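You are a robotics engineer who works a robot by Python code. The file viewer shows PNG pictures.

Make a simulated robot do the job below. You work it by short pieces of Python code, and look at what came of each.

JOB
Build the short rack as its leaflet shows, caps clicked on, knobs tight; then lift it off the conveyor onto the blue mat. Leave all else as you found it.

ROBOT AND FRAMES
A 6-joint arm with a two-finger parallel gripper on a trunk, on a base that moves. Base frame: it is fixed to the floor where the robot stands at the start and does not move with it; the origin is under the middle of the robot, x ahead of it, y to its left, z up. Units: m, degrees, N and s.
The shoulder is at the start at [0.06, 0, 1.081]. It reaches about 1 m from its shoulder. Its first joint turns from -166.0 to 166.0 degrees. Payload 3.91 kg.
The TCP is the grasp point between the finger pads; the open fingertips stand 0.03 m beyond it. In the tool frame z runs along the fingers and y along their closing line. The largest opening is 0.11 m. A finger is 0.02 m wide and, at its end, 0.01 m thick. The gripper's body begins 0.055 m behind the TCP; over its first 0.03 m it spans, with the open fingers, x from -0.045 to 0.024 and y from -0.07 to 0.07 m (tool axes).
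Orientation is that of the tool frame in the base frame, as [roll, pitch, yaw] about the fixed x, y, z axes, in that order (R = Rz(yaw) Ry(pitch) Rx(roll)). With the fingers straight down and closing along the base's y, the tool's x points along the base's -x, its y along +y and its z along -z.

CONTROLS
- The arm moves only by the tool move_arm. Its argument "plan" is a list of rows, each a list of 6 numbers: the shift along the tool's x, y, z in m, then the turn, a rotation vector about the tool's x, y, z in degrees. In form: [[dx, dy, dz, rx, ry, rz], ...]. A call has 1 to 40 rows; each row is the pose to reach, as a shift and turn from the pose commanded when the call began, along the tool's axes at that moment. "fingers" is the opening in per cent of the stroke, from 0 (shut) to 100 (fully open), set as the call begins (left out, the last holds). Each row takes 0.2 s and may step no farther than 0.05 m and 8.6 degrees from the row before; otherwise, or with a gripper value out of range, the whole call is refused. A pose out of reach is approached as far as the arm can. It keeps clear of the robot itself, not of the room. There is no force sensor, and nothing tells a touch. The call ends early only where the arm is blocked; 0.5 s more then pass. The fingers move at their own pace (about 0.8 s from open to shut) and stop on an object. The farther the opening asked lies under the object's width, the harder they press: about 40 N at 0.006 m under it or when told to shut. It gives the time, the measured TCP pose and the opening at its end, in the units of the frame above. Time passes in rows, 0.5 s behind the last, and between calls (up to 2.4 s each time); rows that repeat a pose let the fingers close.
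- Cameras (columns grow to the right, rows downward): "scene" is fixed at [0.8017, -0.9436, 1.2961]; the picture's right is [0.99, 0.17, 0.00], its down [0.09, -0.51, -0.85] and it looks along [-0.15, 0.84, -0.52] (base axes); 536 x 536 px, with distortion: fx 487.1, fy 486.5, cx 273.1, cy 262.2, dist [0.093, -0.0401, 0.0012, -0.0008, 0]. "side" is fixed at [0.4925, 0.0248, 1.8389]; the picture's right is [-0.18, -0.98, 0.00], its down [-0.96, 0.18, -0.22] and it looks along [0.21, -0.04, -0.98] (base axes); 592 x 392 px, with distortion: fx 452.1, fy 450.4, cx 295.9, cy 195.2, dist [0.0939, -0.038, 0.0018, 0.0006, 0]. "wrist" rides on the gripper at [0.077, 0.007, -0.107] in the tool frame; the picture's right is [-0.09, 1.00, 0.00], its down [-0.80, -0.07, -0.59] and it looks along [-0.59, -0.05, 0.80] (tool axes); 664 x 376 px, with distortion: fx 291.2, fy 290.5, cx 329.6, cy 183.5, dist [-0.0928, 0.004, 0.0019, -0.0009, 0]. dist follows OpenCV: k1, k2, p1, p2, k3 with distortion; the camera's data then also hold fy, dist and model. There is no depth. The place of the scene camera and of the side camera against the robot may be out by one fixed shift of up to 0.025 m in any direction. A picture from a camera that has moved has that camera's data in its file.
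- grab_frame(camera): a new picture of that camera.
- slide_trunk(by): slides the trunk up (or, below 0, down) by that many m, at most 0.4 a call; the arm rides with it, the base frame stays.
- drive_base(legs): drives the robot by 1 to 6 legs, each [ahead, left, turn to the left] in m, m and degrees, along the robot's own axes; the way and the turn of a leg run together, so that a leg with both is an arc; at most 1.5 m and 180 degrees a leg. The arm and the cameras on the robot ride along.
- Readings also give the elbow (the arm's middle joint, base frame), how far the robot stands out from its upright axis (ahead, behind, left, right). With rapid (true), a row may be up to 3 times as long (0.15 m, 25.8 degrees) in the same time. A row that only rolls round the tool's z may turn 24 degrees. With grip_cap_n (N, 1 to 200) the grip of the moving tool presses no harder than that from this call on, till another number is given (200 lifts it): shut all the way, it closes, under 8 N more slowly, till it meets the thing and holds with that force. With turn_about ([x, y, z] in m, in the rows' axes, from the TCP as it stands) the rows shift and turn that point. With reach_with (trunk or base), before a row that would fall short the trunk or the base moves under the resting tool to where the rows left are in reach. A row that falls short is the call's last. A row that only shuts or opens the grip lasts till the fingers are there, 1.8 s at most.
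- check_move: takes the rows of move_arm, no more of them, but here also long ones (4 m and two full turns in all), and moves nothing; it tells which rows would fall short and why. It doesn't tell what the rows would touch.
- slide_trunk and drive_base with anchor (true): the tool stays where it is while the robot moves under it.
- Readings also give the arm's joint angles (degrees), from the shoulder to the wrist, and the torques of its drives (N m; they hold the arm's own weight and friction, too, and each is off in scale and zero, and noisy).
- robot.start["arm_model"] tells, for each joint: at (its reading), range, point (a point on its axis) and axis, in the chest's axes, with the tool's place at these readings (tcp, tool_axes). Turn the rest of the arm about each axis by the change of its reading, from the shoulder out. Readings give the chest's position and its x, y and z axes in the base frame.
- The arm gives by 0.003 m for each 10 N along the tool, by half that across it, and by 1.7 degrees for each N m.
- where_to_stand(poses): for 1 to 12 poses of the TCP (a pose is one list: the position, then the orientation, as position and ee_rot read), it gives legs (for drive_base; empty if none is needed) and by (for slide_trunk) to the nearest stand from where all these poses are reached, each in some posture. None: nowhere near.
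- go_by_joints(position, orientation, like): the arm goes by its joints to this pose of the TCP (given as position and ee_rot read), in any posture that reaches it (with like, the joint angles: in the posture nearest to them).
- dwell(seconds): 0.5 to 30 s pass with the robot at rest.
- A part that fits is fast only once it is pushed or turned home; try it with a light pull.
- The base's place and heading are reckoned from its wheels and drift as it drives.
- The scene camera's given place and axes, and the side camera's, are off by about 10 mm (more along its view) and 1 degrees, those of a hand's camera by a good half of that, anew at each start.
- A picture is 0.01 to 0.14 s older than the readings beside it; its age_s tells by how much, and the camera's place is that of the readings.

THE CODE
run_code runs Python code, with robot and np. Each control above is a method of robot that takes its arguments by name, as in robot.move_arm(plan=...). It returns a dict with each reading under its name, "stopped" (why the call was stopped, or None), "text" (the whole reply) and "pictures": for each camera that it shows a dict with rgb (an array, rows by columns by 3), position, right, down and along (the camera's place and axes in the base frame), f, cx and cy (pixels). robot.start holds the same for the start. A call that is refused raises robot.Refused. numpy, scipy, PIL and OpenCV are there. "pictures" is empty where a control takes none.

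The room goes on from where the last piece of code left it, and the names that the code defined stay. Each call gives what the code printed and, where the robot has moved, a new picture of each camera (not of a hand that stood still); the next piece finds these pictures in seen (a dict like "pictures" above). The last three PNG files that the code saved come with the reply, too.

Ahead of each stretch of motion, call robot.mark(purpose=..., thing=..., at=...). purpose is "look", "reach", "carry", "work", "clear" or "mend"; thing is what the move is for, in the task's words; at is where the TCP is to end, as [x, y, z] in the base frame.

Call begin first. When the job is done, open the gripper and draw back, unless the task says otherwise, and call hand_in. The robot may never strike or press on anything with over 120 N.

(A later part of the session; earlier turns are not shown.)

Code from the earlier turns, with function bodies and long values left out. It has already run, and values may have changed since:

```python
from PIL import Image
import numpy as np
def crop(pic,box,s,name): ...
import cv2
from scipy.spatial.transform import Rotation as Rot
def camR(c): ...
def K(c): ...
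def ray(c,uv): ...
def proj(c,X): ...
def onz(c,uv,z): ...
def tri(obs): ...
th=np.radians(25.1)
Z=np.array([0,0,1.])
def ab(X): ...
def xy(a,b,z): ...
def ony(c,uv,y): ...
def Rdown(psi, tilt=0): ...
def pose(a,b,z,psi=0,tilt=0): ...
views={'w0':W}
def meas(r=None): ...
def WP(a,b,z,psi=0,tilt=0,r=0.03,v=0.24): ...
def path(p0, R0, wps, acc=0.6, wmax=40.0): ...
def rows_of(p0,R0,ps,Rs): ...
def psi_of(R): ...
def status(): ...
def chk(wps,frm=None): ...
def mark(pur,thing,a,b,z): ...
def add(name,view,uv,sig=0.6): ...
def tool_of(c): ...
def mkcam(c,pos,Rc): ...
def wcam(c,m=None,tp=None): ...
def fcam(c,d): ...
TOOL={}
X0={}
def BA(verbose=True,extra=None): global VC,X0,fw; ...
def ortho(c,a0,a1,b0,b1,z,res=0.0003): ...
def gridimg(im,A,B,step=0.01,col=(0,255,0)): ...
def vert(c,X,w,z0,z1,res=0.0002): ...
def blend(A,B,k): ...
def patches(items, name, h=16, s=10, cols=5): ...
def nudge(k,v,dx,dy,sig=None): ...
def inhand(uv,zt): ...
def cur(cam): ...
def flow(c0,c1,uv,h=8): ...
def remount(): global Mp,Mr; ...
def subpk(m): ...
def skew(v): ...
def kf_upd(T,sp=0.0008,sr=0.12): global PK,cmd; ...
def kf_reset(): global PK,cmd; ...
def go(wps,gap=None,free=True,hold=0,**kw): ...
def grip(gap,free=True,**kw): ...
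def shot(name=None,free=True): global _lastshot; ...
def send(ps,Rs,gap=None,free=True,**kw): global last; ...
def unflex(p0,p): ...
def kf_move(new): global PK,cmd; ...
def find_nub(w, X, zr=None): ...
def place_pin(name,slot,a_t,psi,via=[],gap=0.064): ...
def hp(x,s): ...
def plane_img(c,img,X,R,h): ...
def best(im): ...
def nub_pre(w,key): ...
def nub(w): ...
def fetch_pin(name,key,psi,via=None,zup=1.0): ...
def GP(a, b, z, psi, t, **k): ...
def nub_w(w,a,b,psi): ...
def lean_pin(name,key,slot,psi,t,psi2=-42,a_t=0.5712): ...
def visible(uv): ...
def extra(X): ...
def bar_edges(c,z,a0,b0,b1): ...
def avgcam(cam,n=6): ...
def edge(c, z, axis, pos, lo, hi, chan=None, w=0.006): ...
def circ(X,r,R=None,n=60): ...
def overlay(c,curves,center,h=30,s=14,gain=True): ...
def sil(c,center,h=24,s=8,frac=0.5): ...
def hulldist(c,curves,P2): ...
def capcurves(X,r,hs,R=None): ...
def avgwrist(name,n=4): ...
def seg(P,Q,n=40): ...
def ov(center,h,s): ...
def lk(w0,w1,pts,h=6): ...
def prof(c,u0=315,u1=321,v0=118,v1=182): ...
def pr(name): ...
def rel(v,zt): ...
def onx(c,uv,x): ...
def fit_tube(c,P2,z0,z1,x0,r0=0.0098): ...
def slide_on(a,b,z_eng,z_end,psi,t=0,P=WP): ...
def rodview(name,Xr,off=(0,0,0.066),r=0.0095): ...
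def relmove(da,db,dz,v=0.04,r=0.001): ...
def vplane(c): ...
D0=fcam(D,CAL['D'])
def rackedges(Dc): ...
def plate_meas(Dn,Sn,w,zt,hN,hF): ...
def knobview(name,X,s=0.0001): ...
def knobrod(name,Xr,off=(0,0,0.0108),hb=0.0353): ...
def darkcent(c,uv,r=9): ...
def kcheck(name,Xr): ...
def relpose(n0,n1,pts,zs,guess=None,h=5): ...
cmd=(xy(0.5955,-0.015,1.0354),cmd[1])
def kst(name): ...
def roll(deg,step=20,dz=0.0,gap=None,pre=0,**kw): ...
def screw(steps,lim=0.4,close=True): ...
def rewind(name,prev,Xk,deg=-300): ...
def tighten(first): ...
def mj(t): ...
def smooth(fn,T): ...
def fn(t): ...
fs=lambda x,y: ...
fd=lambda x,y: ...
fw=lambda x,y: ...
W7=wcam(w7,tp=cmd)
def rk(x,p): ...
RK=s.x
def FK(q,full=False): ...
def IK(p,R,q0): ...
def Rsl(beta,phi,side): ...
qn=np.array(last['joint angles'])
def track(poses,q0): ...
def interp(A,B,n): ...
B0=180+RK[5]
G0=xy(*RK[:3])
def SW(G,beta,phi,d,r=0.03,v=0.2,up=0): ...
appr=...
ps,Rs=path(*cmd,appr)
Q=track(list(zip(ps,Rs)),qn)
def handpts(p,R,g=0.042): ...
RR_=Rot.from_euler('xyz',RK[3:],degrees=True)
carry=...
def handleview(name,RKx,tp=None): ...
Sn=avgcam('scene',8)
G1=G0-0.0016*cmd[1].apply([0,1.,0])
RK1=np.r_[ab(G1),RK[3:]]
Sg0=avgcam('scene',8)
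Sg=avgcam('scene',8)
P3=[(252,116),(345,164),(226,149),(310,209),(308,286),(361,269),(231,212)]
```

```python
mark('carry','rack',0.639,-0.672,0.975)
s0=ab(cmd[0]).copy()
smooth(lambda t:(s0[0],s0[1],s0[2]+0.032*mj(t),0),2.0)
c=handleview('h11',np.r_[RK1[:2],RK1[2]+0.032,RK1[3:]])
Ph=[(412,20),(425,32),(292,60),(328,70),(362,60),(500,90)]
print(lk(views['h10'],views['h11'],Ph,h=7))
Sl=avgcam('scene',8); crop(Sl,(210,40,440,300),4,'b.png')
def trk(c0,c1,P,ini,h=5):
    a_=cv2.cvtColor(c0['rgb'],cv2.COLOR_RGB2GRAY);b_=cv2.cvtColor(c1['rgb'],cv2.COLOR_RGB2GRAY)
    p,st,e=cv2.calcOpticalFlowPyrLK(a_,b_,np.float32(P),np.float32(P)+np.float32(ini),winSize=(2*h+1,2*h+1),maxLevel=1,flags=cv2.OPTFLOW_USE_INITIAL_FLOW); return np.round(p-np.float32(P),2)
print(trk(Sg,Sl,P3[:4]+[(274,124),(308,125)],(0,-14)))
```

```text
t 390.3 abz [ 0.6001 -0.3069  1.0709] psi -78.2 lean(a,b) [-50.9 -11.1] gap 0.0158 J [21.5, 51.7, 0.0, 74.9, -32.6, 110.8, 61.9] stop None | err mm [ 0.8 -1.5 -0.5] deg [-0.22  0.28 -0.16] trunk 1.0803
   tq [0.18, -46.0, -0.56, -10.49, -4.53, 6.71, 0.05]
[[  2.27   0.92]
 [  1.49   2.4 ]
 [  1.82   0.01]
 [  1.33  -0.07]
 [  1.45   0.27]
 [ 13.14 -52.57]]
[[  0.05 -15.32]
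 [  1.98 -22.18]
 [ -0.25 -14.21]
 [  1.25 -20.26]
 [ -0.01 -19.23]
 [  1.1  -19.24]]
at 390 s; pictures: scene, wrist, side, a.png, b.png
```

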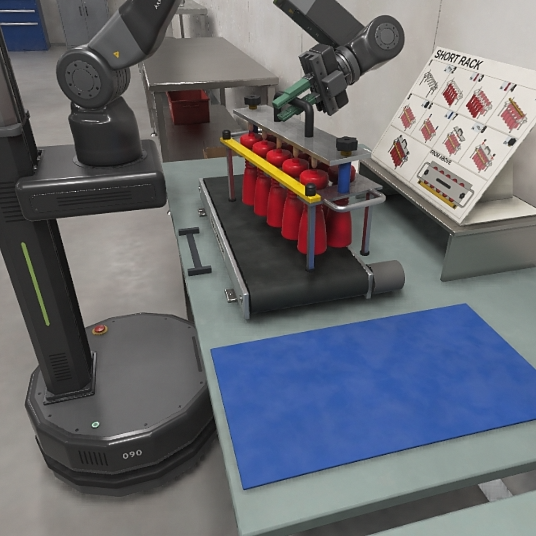

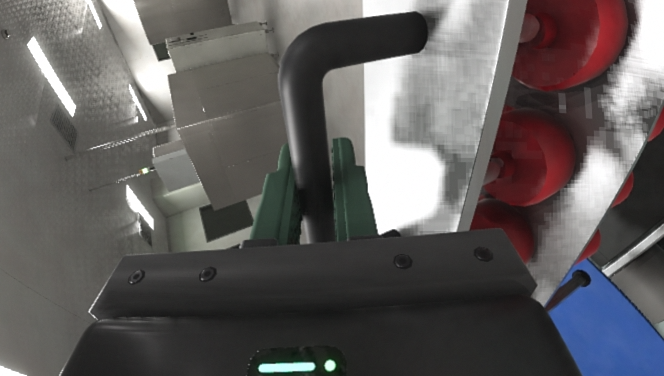

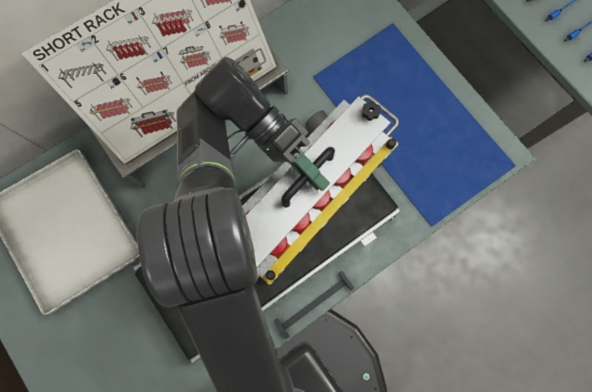

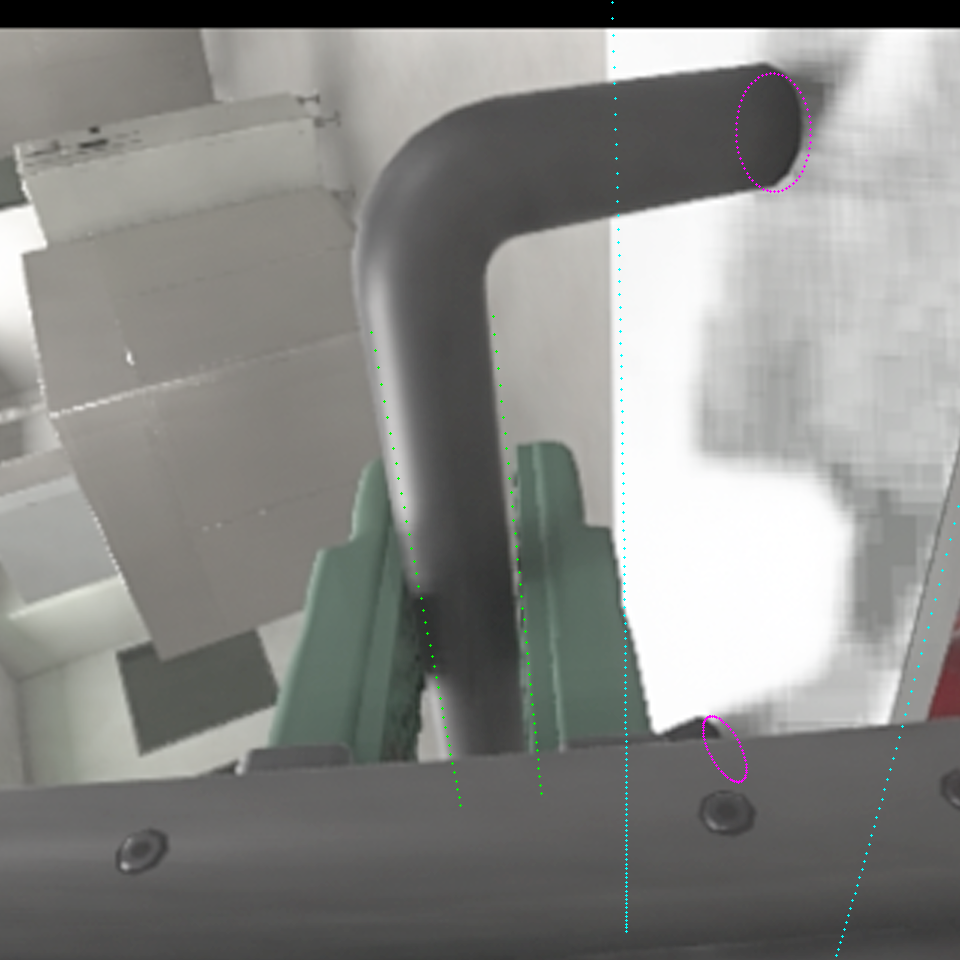

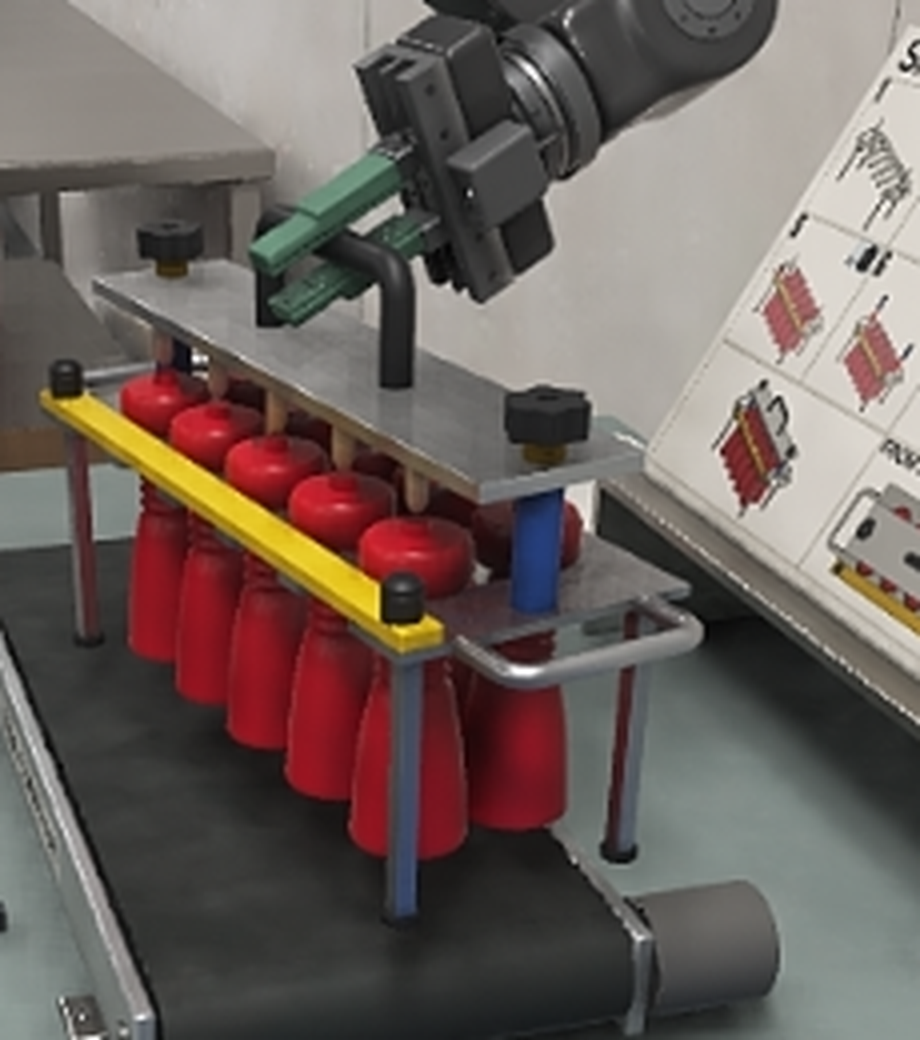

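```python
s1_=ab(cmd[0]).copy(); dpsi=90-RK[5]; T=7.6
def fn(t):
    h=mj(t*T/5.8); v=mj((t*T-4.3)/3.3)
    return (s1_[0]+(0.639-s1_[0])*h,s1_[1]+(-0.672-s1_[1])*h,s1_[2]+(0.992-s1_[2])*v,dpsi*h)
n=int(round(T/0.2)); P=[fn((i+1)/n) for i in range(n)]
ck=robot.check_move(plan=rows_of(*cmd,[xy(*p[:3]) for p in P],[Rot.from_euler('z',p[3],degrees=True)*cmd[1] for p in P]))['text']; print(ck)
if ck.startswith('every'):
    smooth(fn,T)
    w=avgwrist('h12'); print(lk(views['h11'],w,Ph[:5],h=7))
    S8=avgcam('scene',8); D8=avgcam('side',8); crop(S8,(200,140,536,500),2.8,'b.png'); crop(D8,(290,0,560,250),3.5,'a.png')
```

```text
every row is in reach
t 398.6 abz [ 0.6388 -0.6718  0.9915] psi 0.5 lean(a,b) [  0.  -51.8] gap 0.0158 J [53.8, 61.4, 0.0, 73.5, -111.9, 35.4, 43.5] stop None | err mm [-0.2  0.2 -0.5] deg [0.28 0.24 0.11] trunk 1.0795
   tq [-0.1, -62.23, -0.3, -20.04, -1.98, 5.26, 0.17]
[[ -1.61   0.7 ]
 [ -6.38 -10.73]
 [ 13.34 -22.75]
 [ -1.46   1.55]
 [ 78.21 -11.94]]
at 399 s; pictures: scene, wrist, side, b.png, a.png
```

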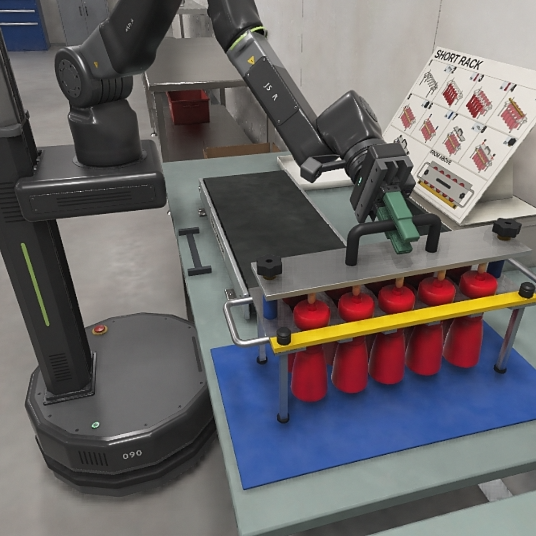

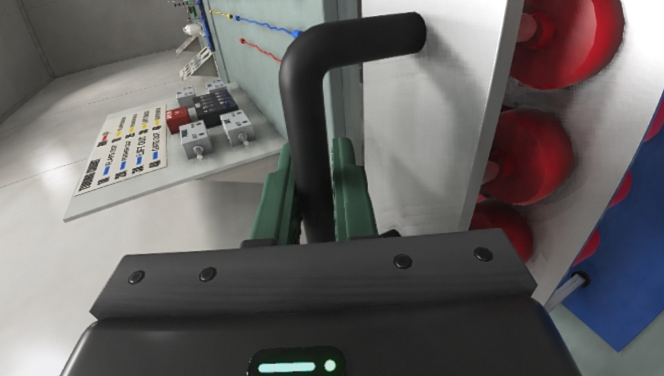

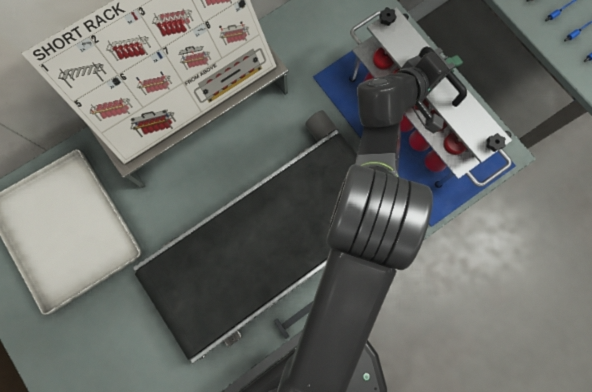

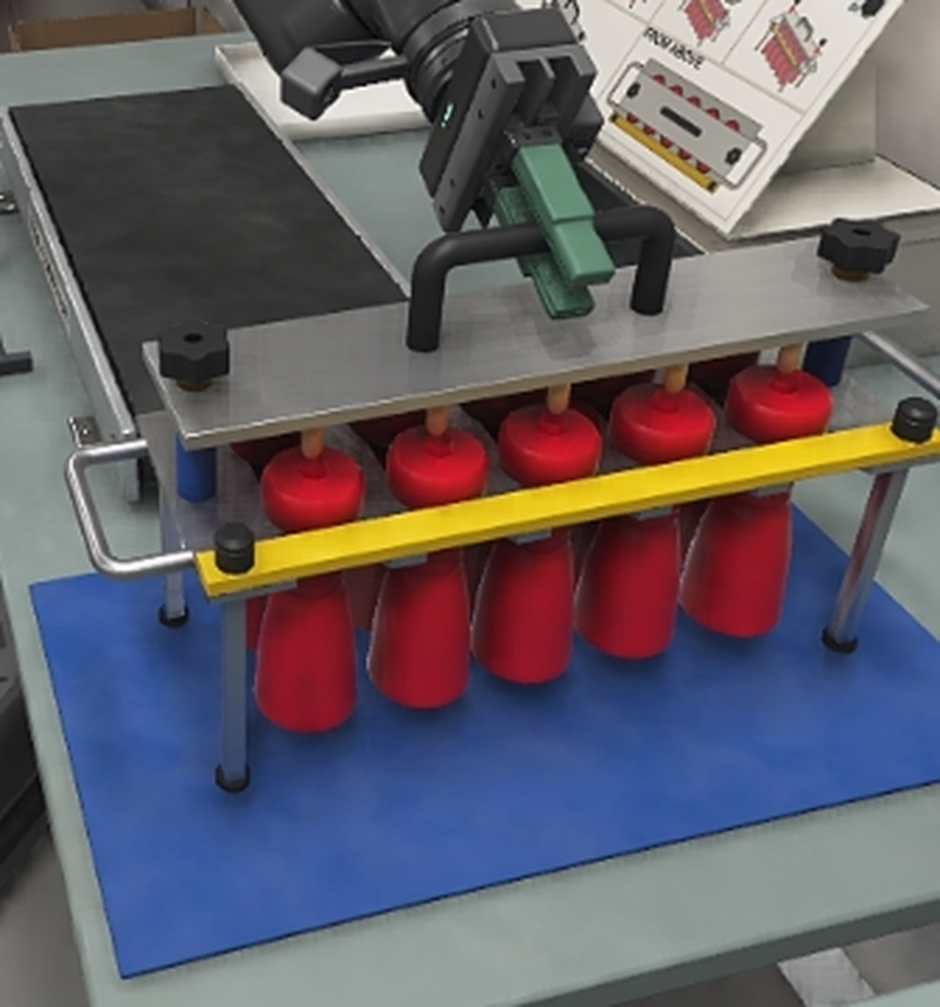

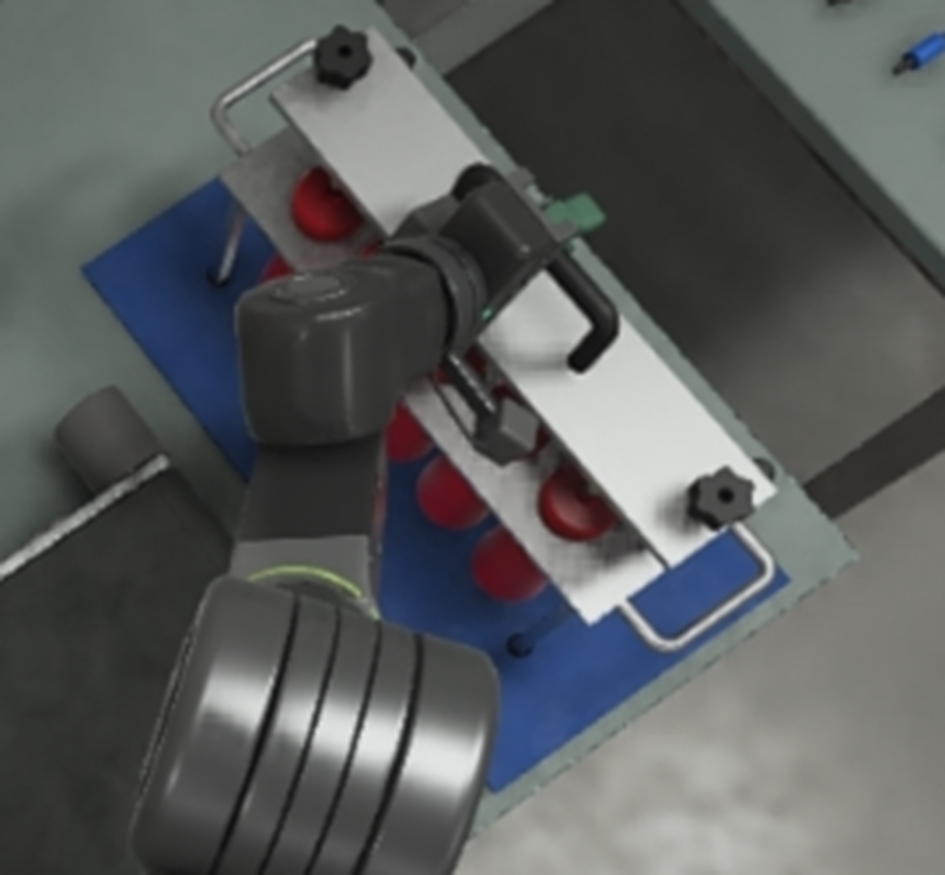

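```python
for p in [(232.5/2.8+200,778/2.8+140),(840/2.8+200,640/2.8+140),(173/2.8+200,614/2.8+140)]: print(ab(onz(S8,p,0.740)))
s0=ab(cmd[0]).copy()
smooth(lambda t:(s0[0],s0[1],s0[2]-0.019*mj(t),0),1.8)
S9=avgcam('scene',8); crop(S9,(200,140,536,500),2.8,'b.png')
print(trk(S8,S9,[(283,418),(500,368),(262,359),(269,264),(506,227),(400,235)],(0,7)))
```

```text
[ 0.4654 -0.7271  0.74  ]
[ 0.8206 -0.7212  0.74  ]
[ 0.4655 -0.6043  0.74  ]
t 400.6 abz [ 0.6398 -0.671   0.9741] psi 0.6 lean(a,b) [  0.1 -51.9] gap 0.0158 J [54.1, 63.1, 0.0, 73.3, -114.5, 35.7, 46.4] stop None | err mm [0.8 1.  1.1] deg [0.08 0.24 0.21] trunk 1.0795
   tq [2.26, -59.35, -0.69, -17.25, -1.09, 5.56, 0.11]
[[  1.12   8.38]
 [ -1.44   7.67]
 [  0.88   8.09]
 [  1.16  11.66]
 [-47.53  48.25]
 [ -1.17  11.67]]
at 401 s; pictures: scene, wrist, side, b.png
```

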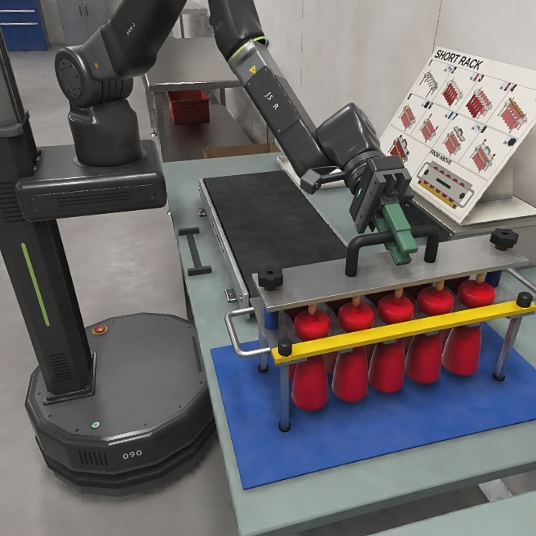

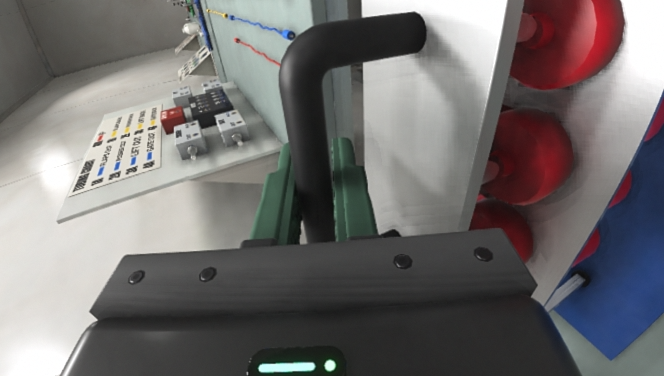

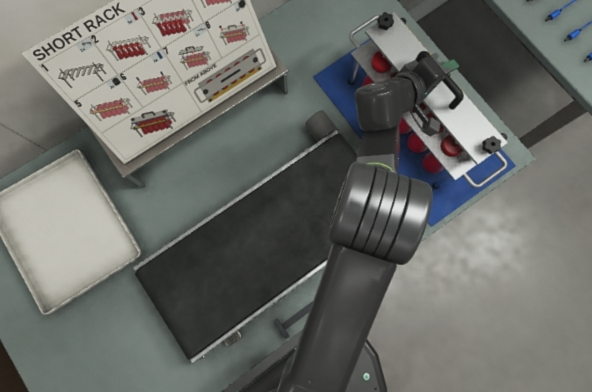

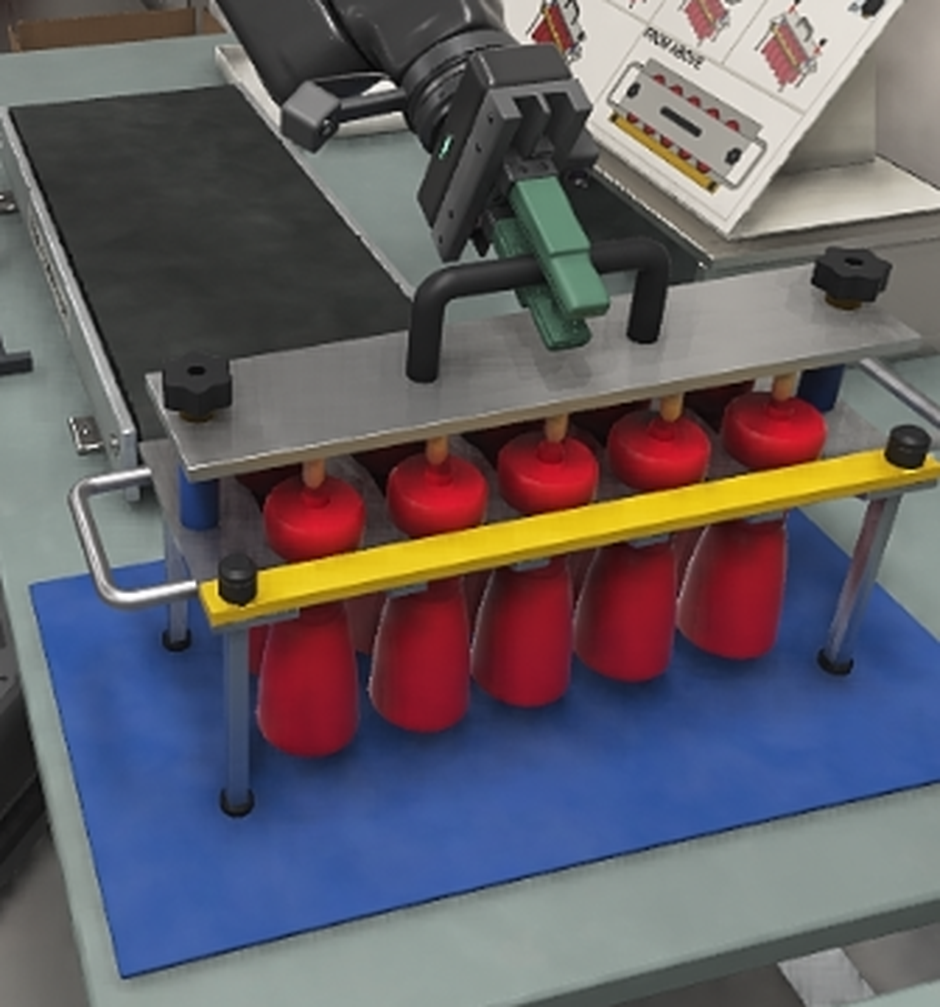

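```python
s0=ab(cmd[0]).copy()
smooth(lambda t:(s0[0],s0[1],s0[2]-0.0045*mj(t),0),0.8)
S10=avgcam('scene',8)
print(trk(S9,S10,[(284,426),(498,376),(263,367),(270,276),(504,238),(399,247)],(0,0)))
```

```text
t 401.7 abz [ 0.641  -0.6695  0.9726] psi 1.3 lean(a,b) [ -0.  -51.9] gap 0.0158 J [53.9, 63.4, 0.0, 73.3, -114.6, 36.1, 46.4] stop None | err mm [2.  2.5 4.1] deg [-0.02  0.54  0.21] trunk 1.0795
   tq [3.7, -53.45, -0.56, -15.14, -0.37, 5.34, 0.12]
[[ 0.02 -0.01]
 [-0.39  0.77]
 [ 0.01  0.13]
 [ 0.65 -0.32]
 [-0.38  0.85]
 [ 0.31  0.17]]
at 402 s; pictures: scene, wrist, side
```

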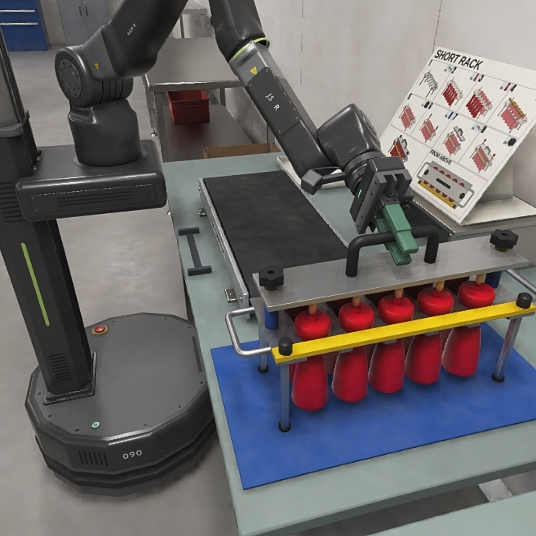

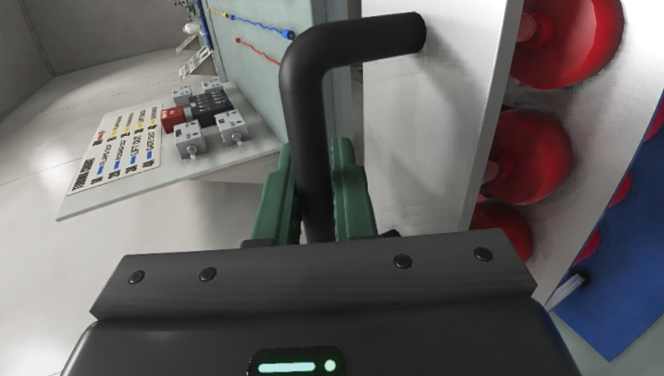

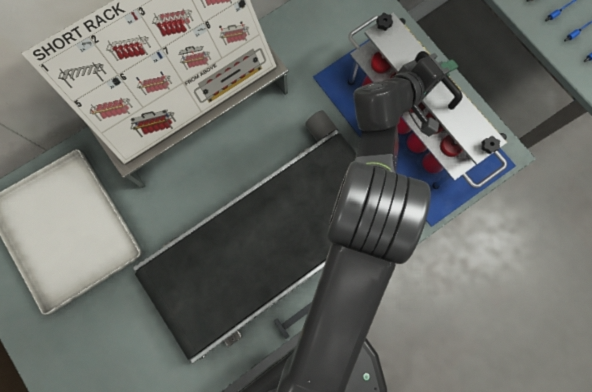

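```python
mark('clear','rack',0.635,-0.52,1.10)
grip(0.038,free=False)
print(ab(meas()[0]),ab(cmd[0]))
G2=xy(0.640,-0.666,0.976)
go([SW(G2,270,63,0.03,r=0.012,v=0.07),SW(G2,270,56,0.085,r=0.03,v=0.14),dict(p=xy(0.635,-0.52,1.10),R=Rsl(270,40,1),r=0.01,v=0.2)],free=False)
S11=avgcam('scene',12); D11=avgcam('side',12); w=avgwrist('fin',6)
crop(S11,(210,200,536,450),4,'a.png'); crop(D11,(300,0,560,240),4,'b.png'); crop(w,(0,0,664,376),2,'c.png')
print(trk(S10,S11,[(284,426),(498,376),(263,367),(270,276),(504,238)],(0,0)))
```

```text
t 403.5 abz [ 0.6395 -0.6711  0.9684] psi 0.1 lean(a,b) [  0.1 -52. ] gap 0.0376 J [54.1, 64.1, 0.0, 72.8, -115.3, 36.0, 47.2] stop None | err mm [ 0.5  0.9 -0.1] deg [-0.12  0.04  0.11] trunk 1.081
   tq [-0.14, -32.81, -0.57, -7.0, -0.17, 1.0, 0.18]
[ 0.6395 -0.6711  0.9684] [ 0.639  -0.672   0.9685]
t 405.8 abz [ 0.6353 -0.5214  1.1005] psi 0.3 lean(a,b) [  0.3 -37. ] gap 0.0376 J [41.0, 39.4, 0.0, 81.8, -48.4, 40.4, -8.3] stop None | err mm [ 0.3 -1.4  0.5] deg [-0.2 -0.1  0.4] trunk 1.0802
   tq [0.04, -25.54, -0.34, -8.43, -0.94, 0.05, 0.1]
[[ 0.05  0.02]
 [ 0.35  1.65]
 [ 0.55  0.17]
 [ 1.11 -0.52]
 [ 0.99  1.61]]
at 406 s; pictures: scene, wrist, side, a.png, b.png, c.png
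```

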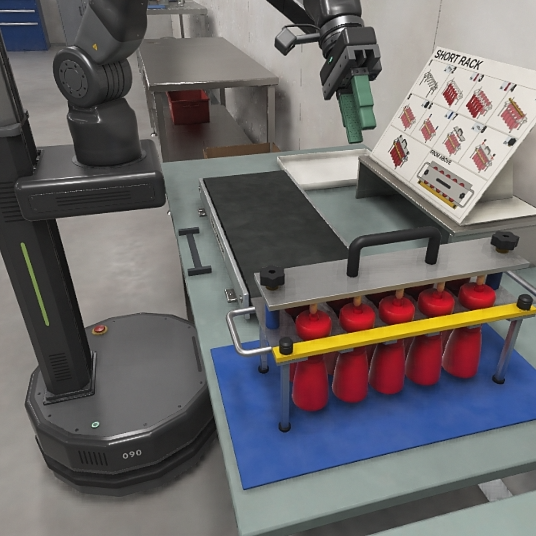

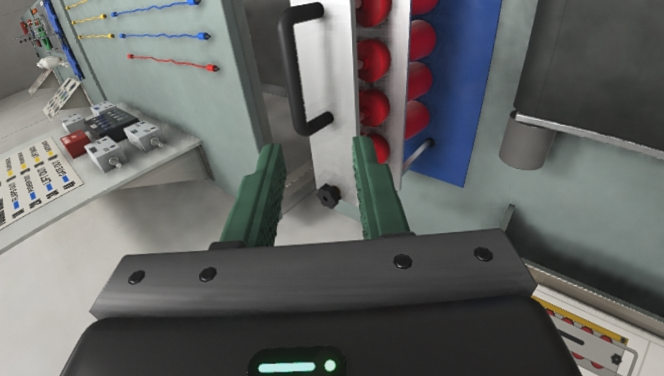

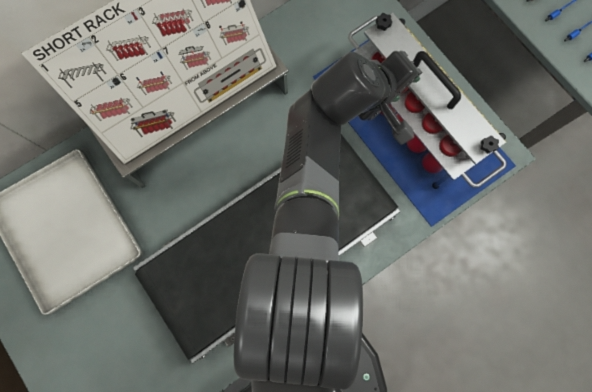

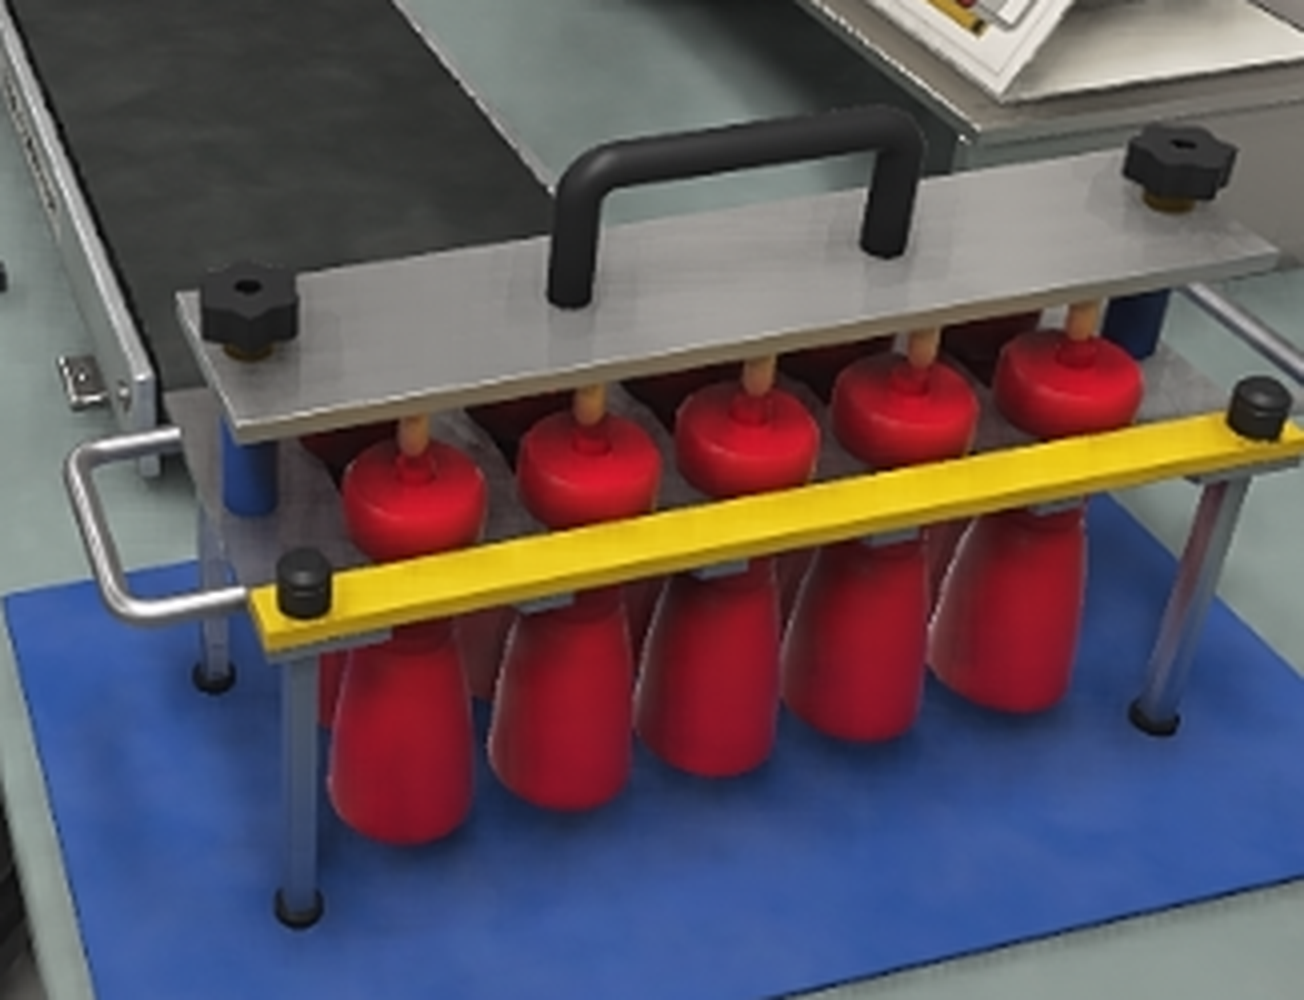

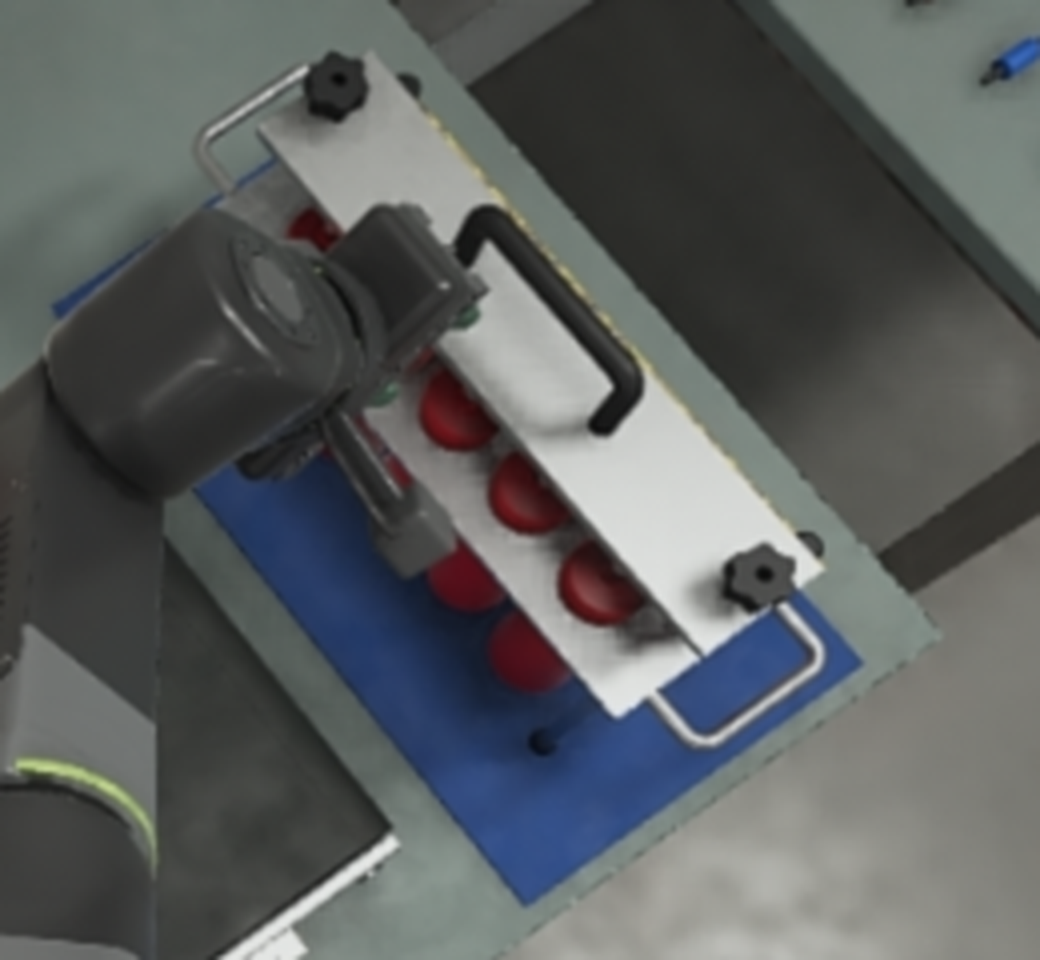

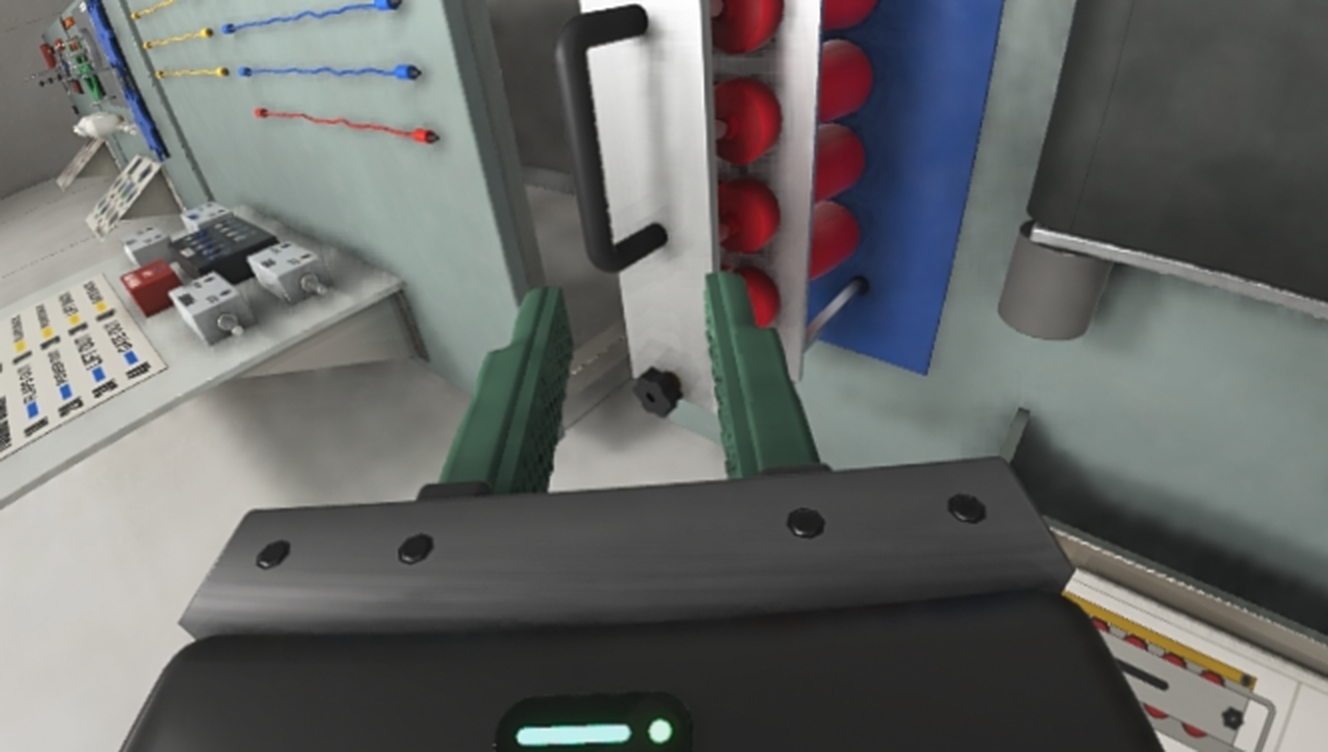

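```python
print({k:np.round(ab(v),4).tolist() for k,v in X0.items() if 'cap' in k or 'post' in k or 'bar' in k})
S11=avgcam('scene',20)
Image.fromarray(np.hstack([overlay(S11,[],np.array(p),22,15) for p in ((285.5,347.),(524.,303.))])).save('a.png')
T=[]
for nm,uv in (('k2j',(409,115)),('h7',(594,22)),('k1i',(289,19))): T.append(overlay(views[nm],[],np.array(uv,float),28,8))
Image.fromarray(np.hstack(T)).save('b.png')
Image.fromarray(np.hstack([D0['rgb'],avgcam('side',6)['rgb']])).save('c.png')
```

```text
{'barhole_near': [0.4072, -0.3635, 0.7395], 'barhole_far': [0.4074, -0.0131, 0.7396], 'cap1': [0.5769, 0.3238, 0.7335]}
at 406 s; pictures: a.png, b.png, c.png
```

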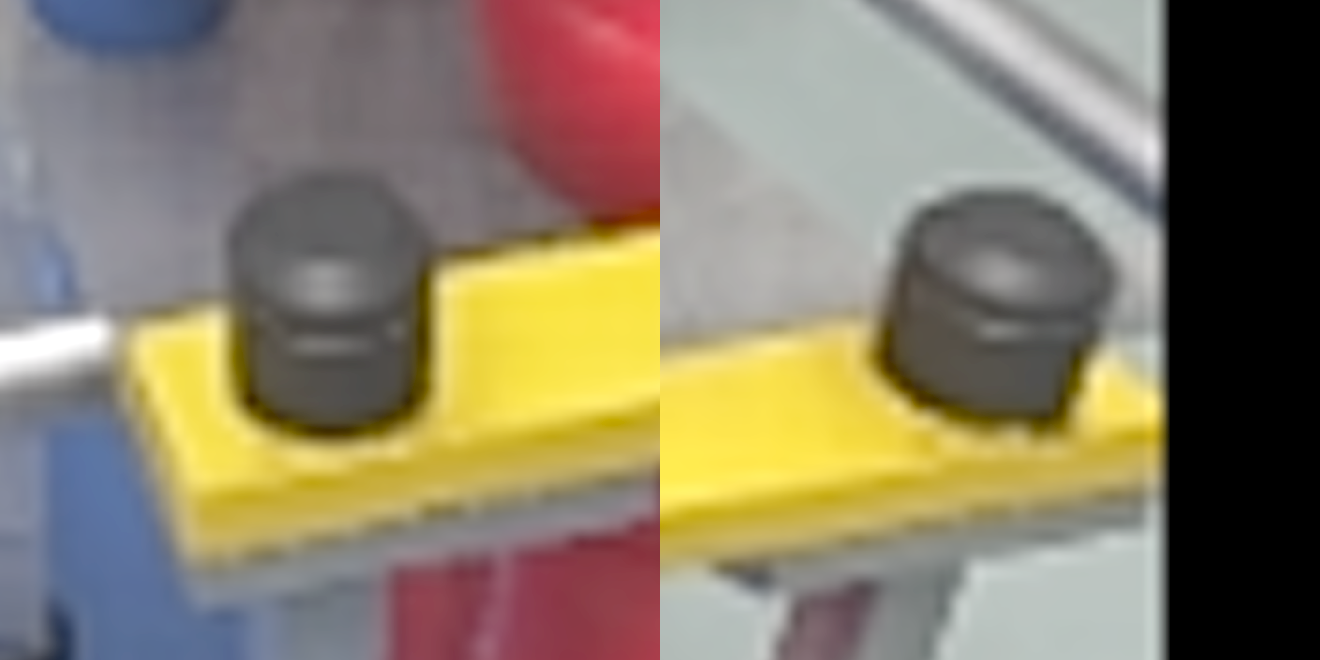

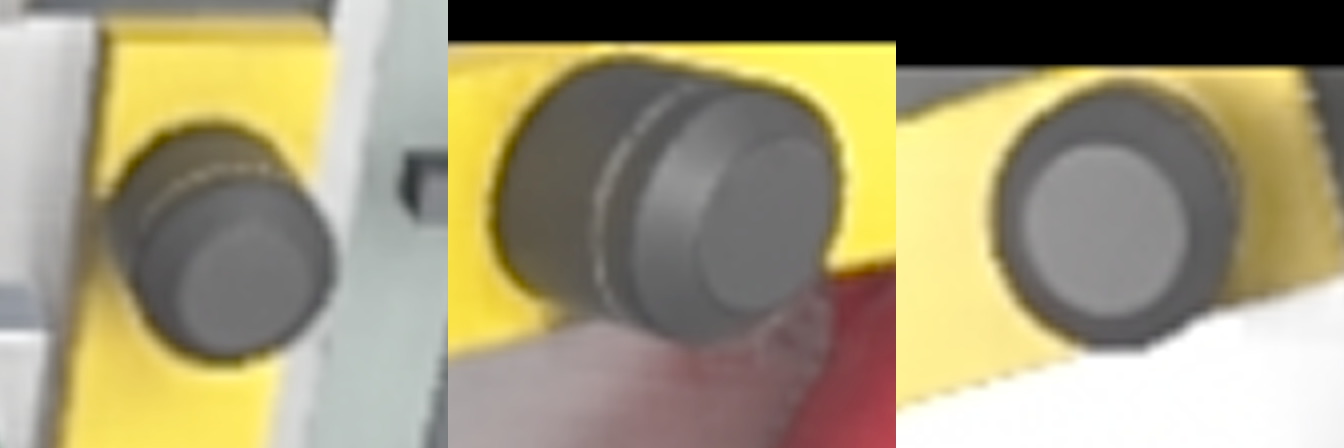

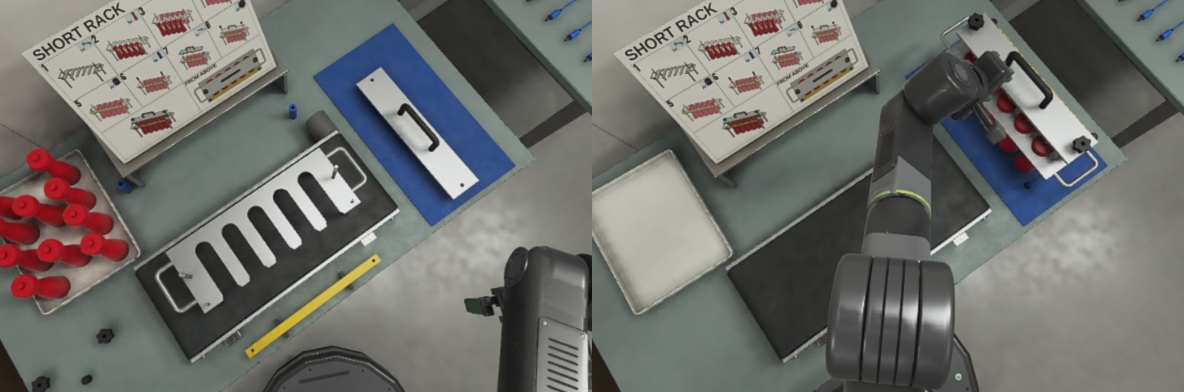

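```python
def rect(c,X,yaw,z,half=0.022,res=0.0001):
    g=np.arange(half,-half,-res); BB,AA=np.meshgrid(g,g); Rz=Rot.from_euler('z',np.degrees(th)+yaw,degrees=True)
    Pn=Rz.apply(np.stack([AA.ravel(),BB.ravel(),0*AA.ravel()],1))+np.r_[X[:2],z]
    uv=proj(c,Pn).astype(np.float32); im=cv2.remap(c['rgb'],uv[:,0].reshape(AA.shape),uv[:,1].reshape(AA.shape),cv2.INTER_CUBIC)
    im=np.ascontiguousarray((255*np.clip(im/np.percentile(im,99),0,1)**0.6).astype(np.uint8)); n=len(g)//2
    return im
zb=0.9312
ck=wcam(views['k2j'],tp=(xy(0.5956,-0.3659,1.0235),TOOL['k2j'][1]))
f1=ov(np.array([409.,115.]),28,8); c1,c2=onz(ck,f1(110,42),zb),onz(ck,f1(335,45),zb); print(ab(c1),ab(c2),np.linalg.norm(c1-c2))
e1,e2=onz(W7,fw(480,162),zb),onz(W7,fw(484,20),zb); print(ab(e1),ab(e2),np.linalg.norm(e1-e2))
zm=zb-0.063
fa=ov(np.array([285.5,347.]),22,15); g1,g2=onz(S11,fa(125,325),zm),onz(S11,fa(200,497),zm); print(ab(g1),ab(g2),np.linalg.norm(g1-g2))
Rz=lambda y:Rot.from_euler('z',np.degrees(th)+y,degrees=True)
ims=[rect(ck,(c1+c2)/2+Rz(0).apply([0,0.015,0]),0,zb),rect(W7,(e1+e2)/2+Rz(12.4).apply([0,0.015,0]),12.4,zb),
     rect(S11,(g1+g2)/2+Rz(90.5).apply([0,-0.015,0]),90.5,zm),rect(S11,(g1+g2)/2+Rz(90.5).apply([0,-0.365,0]),90.5,zm)]
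for im in ims:
    for y in range(20,440,50):
        for x in range(20,440,50): cv2.circle(im,(x,y),1,(0,255,0),-1)
    cv2.circle(im,(220,220),90,(255,0,255),1)
Image.fromarray(np.vstack([np.hstack(ims[:2]),np.hstack(ims[2:])])).save('a.png')
```

```text
[ 0.5416 -0.3795  0.9312] [ 0.5212 -0.3794  0.9312] 0.0204404318108632
[ 0.5935 -0.5002  0.9312] [ 0.5736 -0.5051  0.9312] 0.02050592644452821
[ 0.4516 -0.7203  0.8682] [ 0.452  -0.7425  0.8682] 0.02220592636129065
at 406 s; pictures: a.png
```

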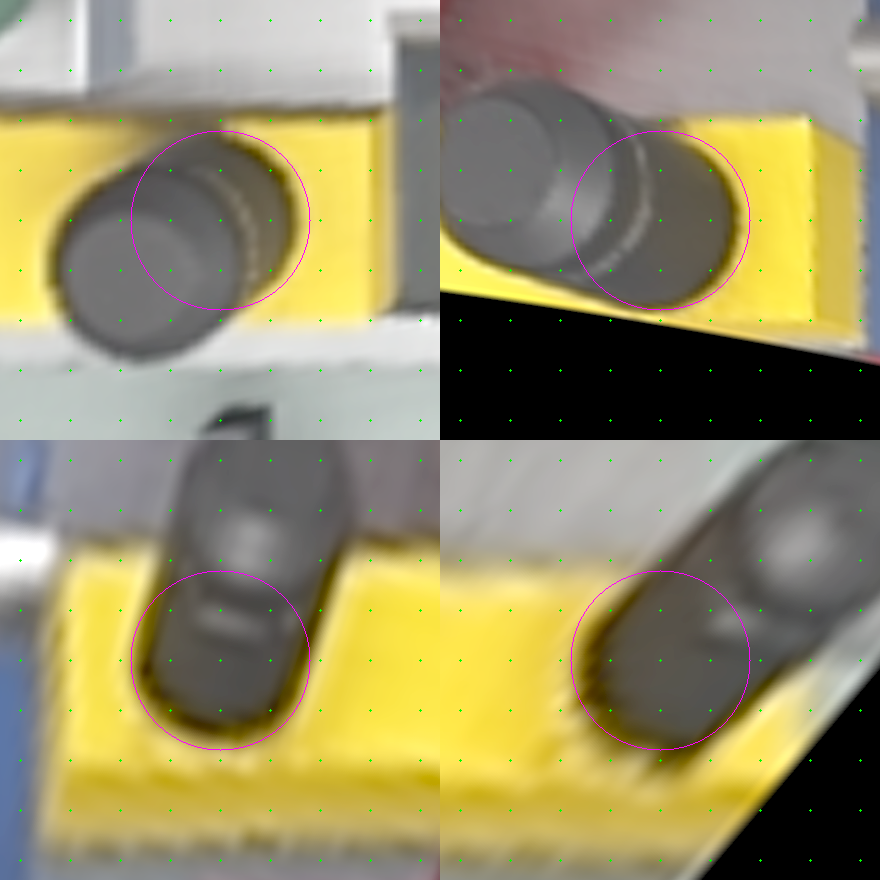

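Request:
hand_in()

```text
Handed in.
```

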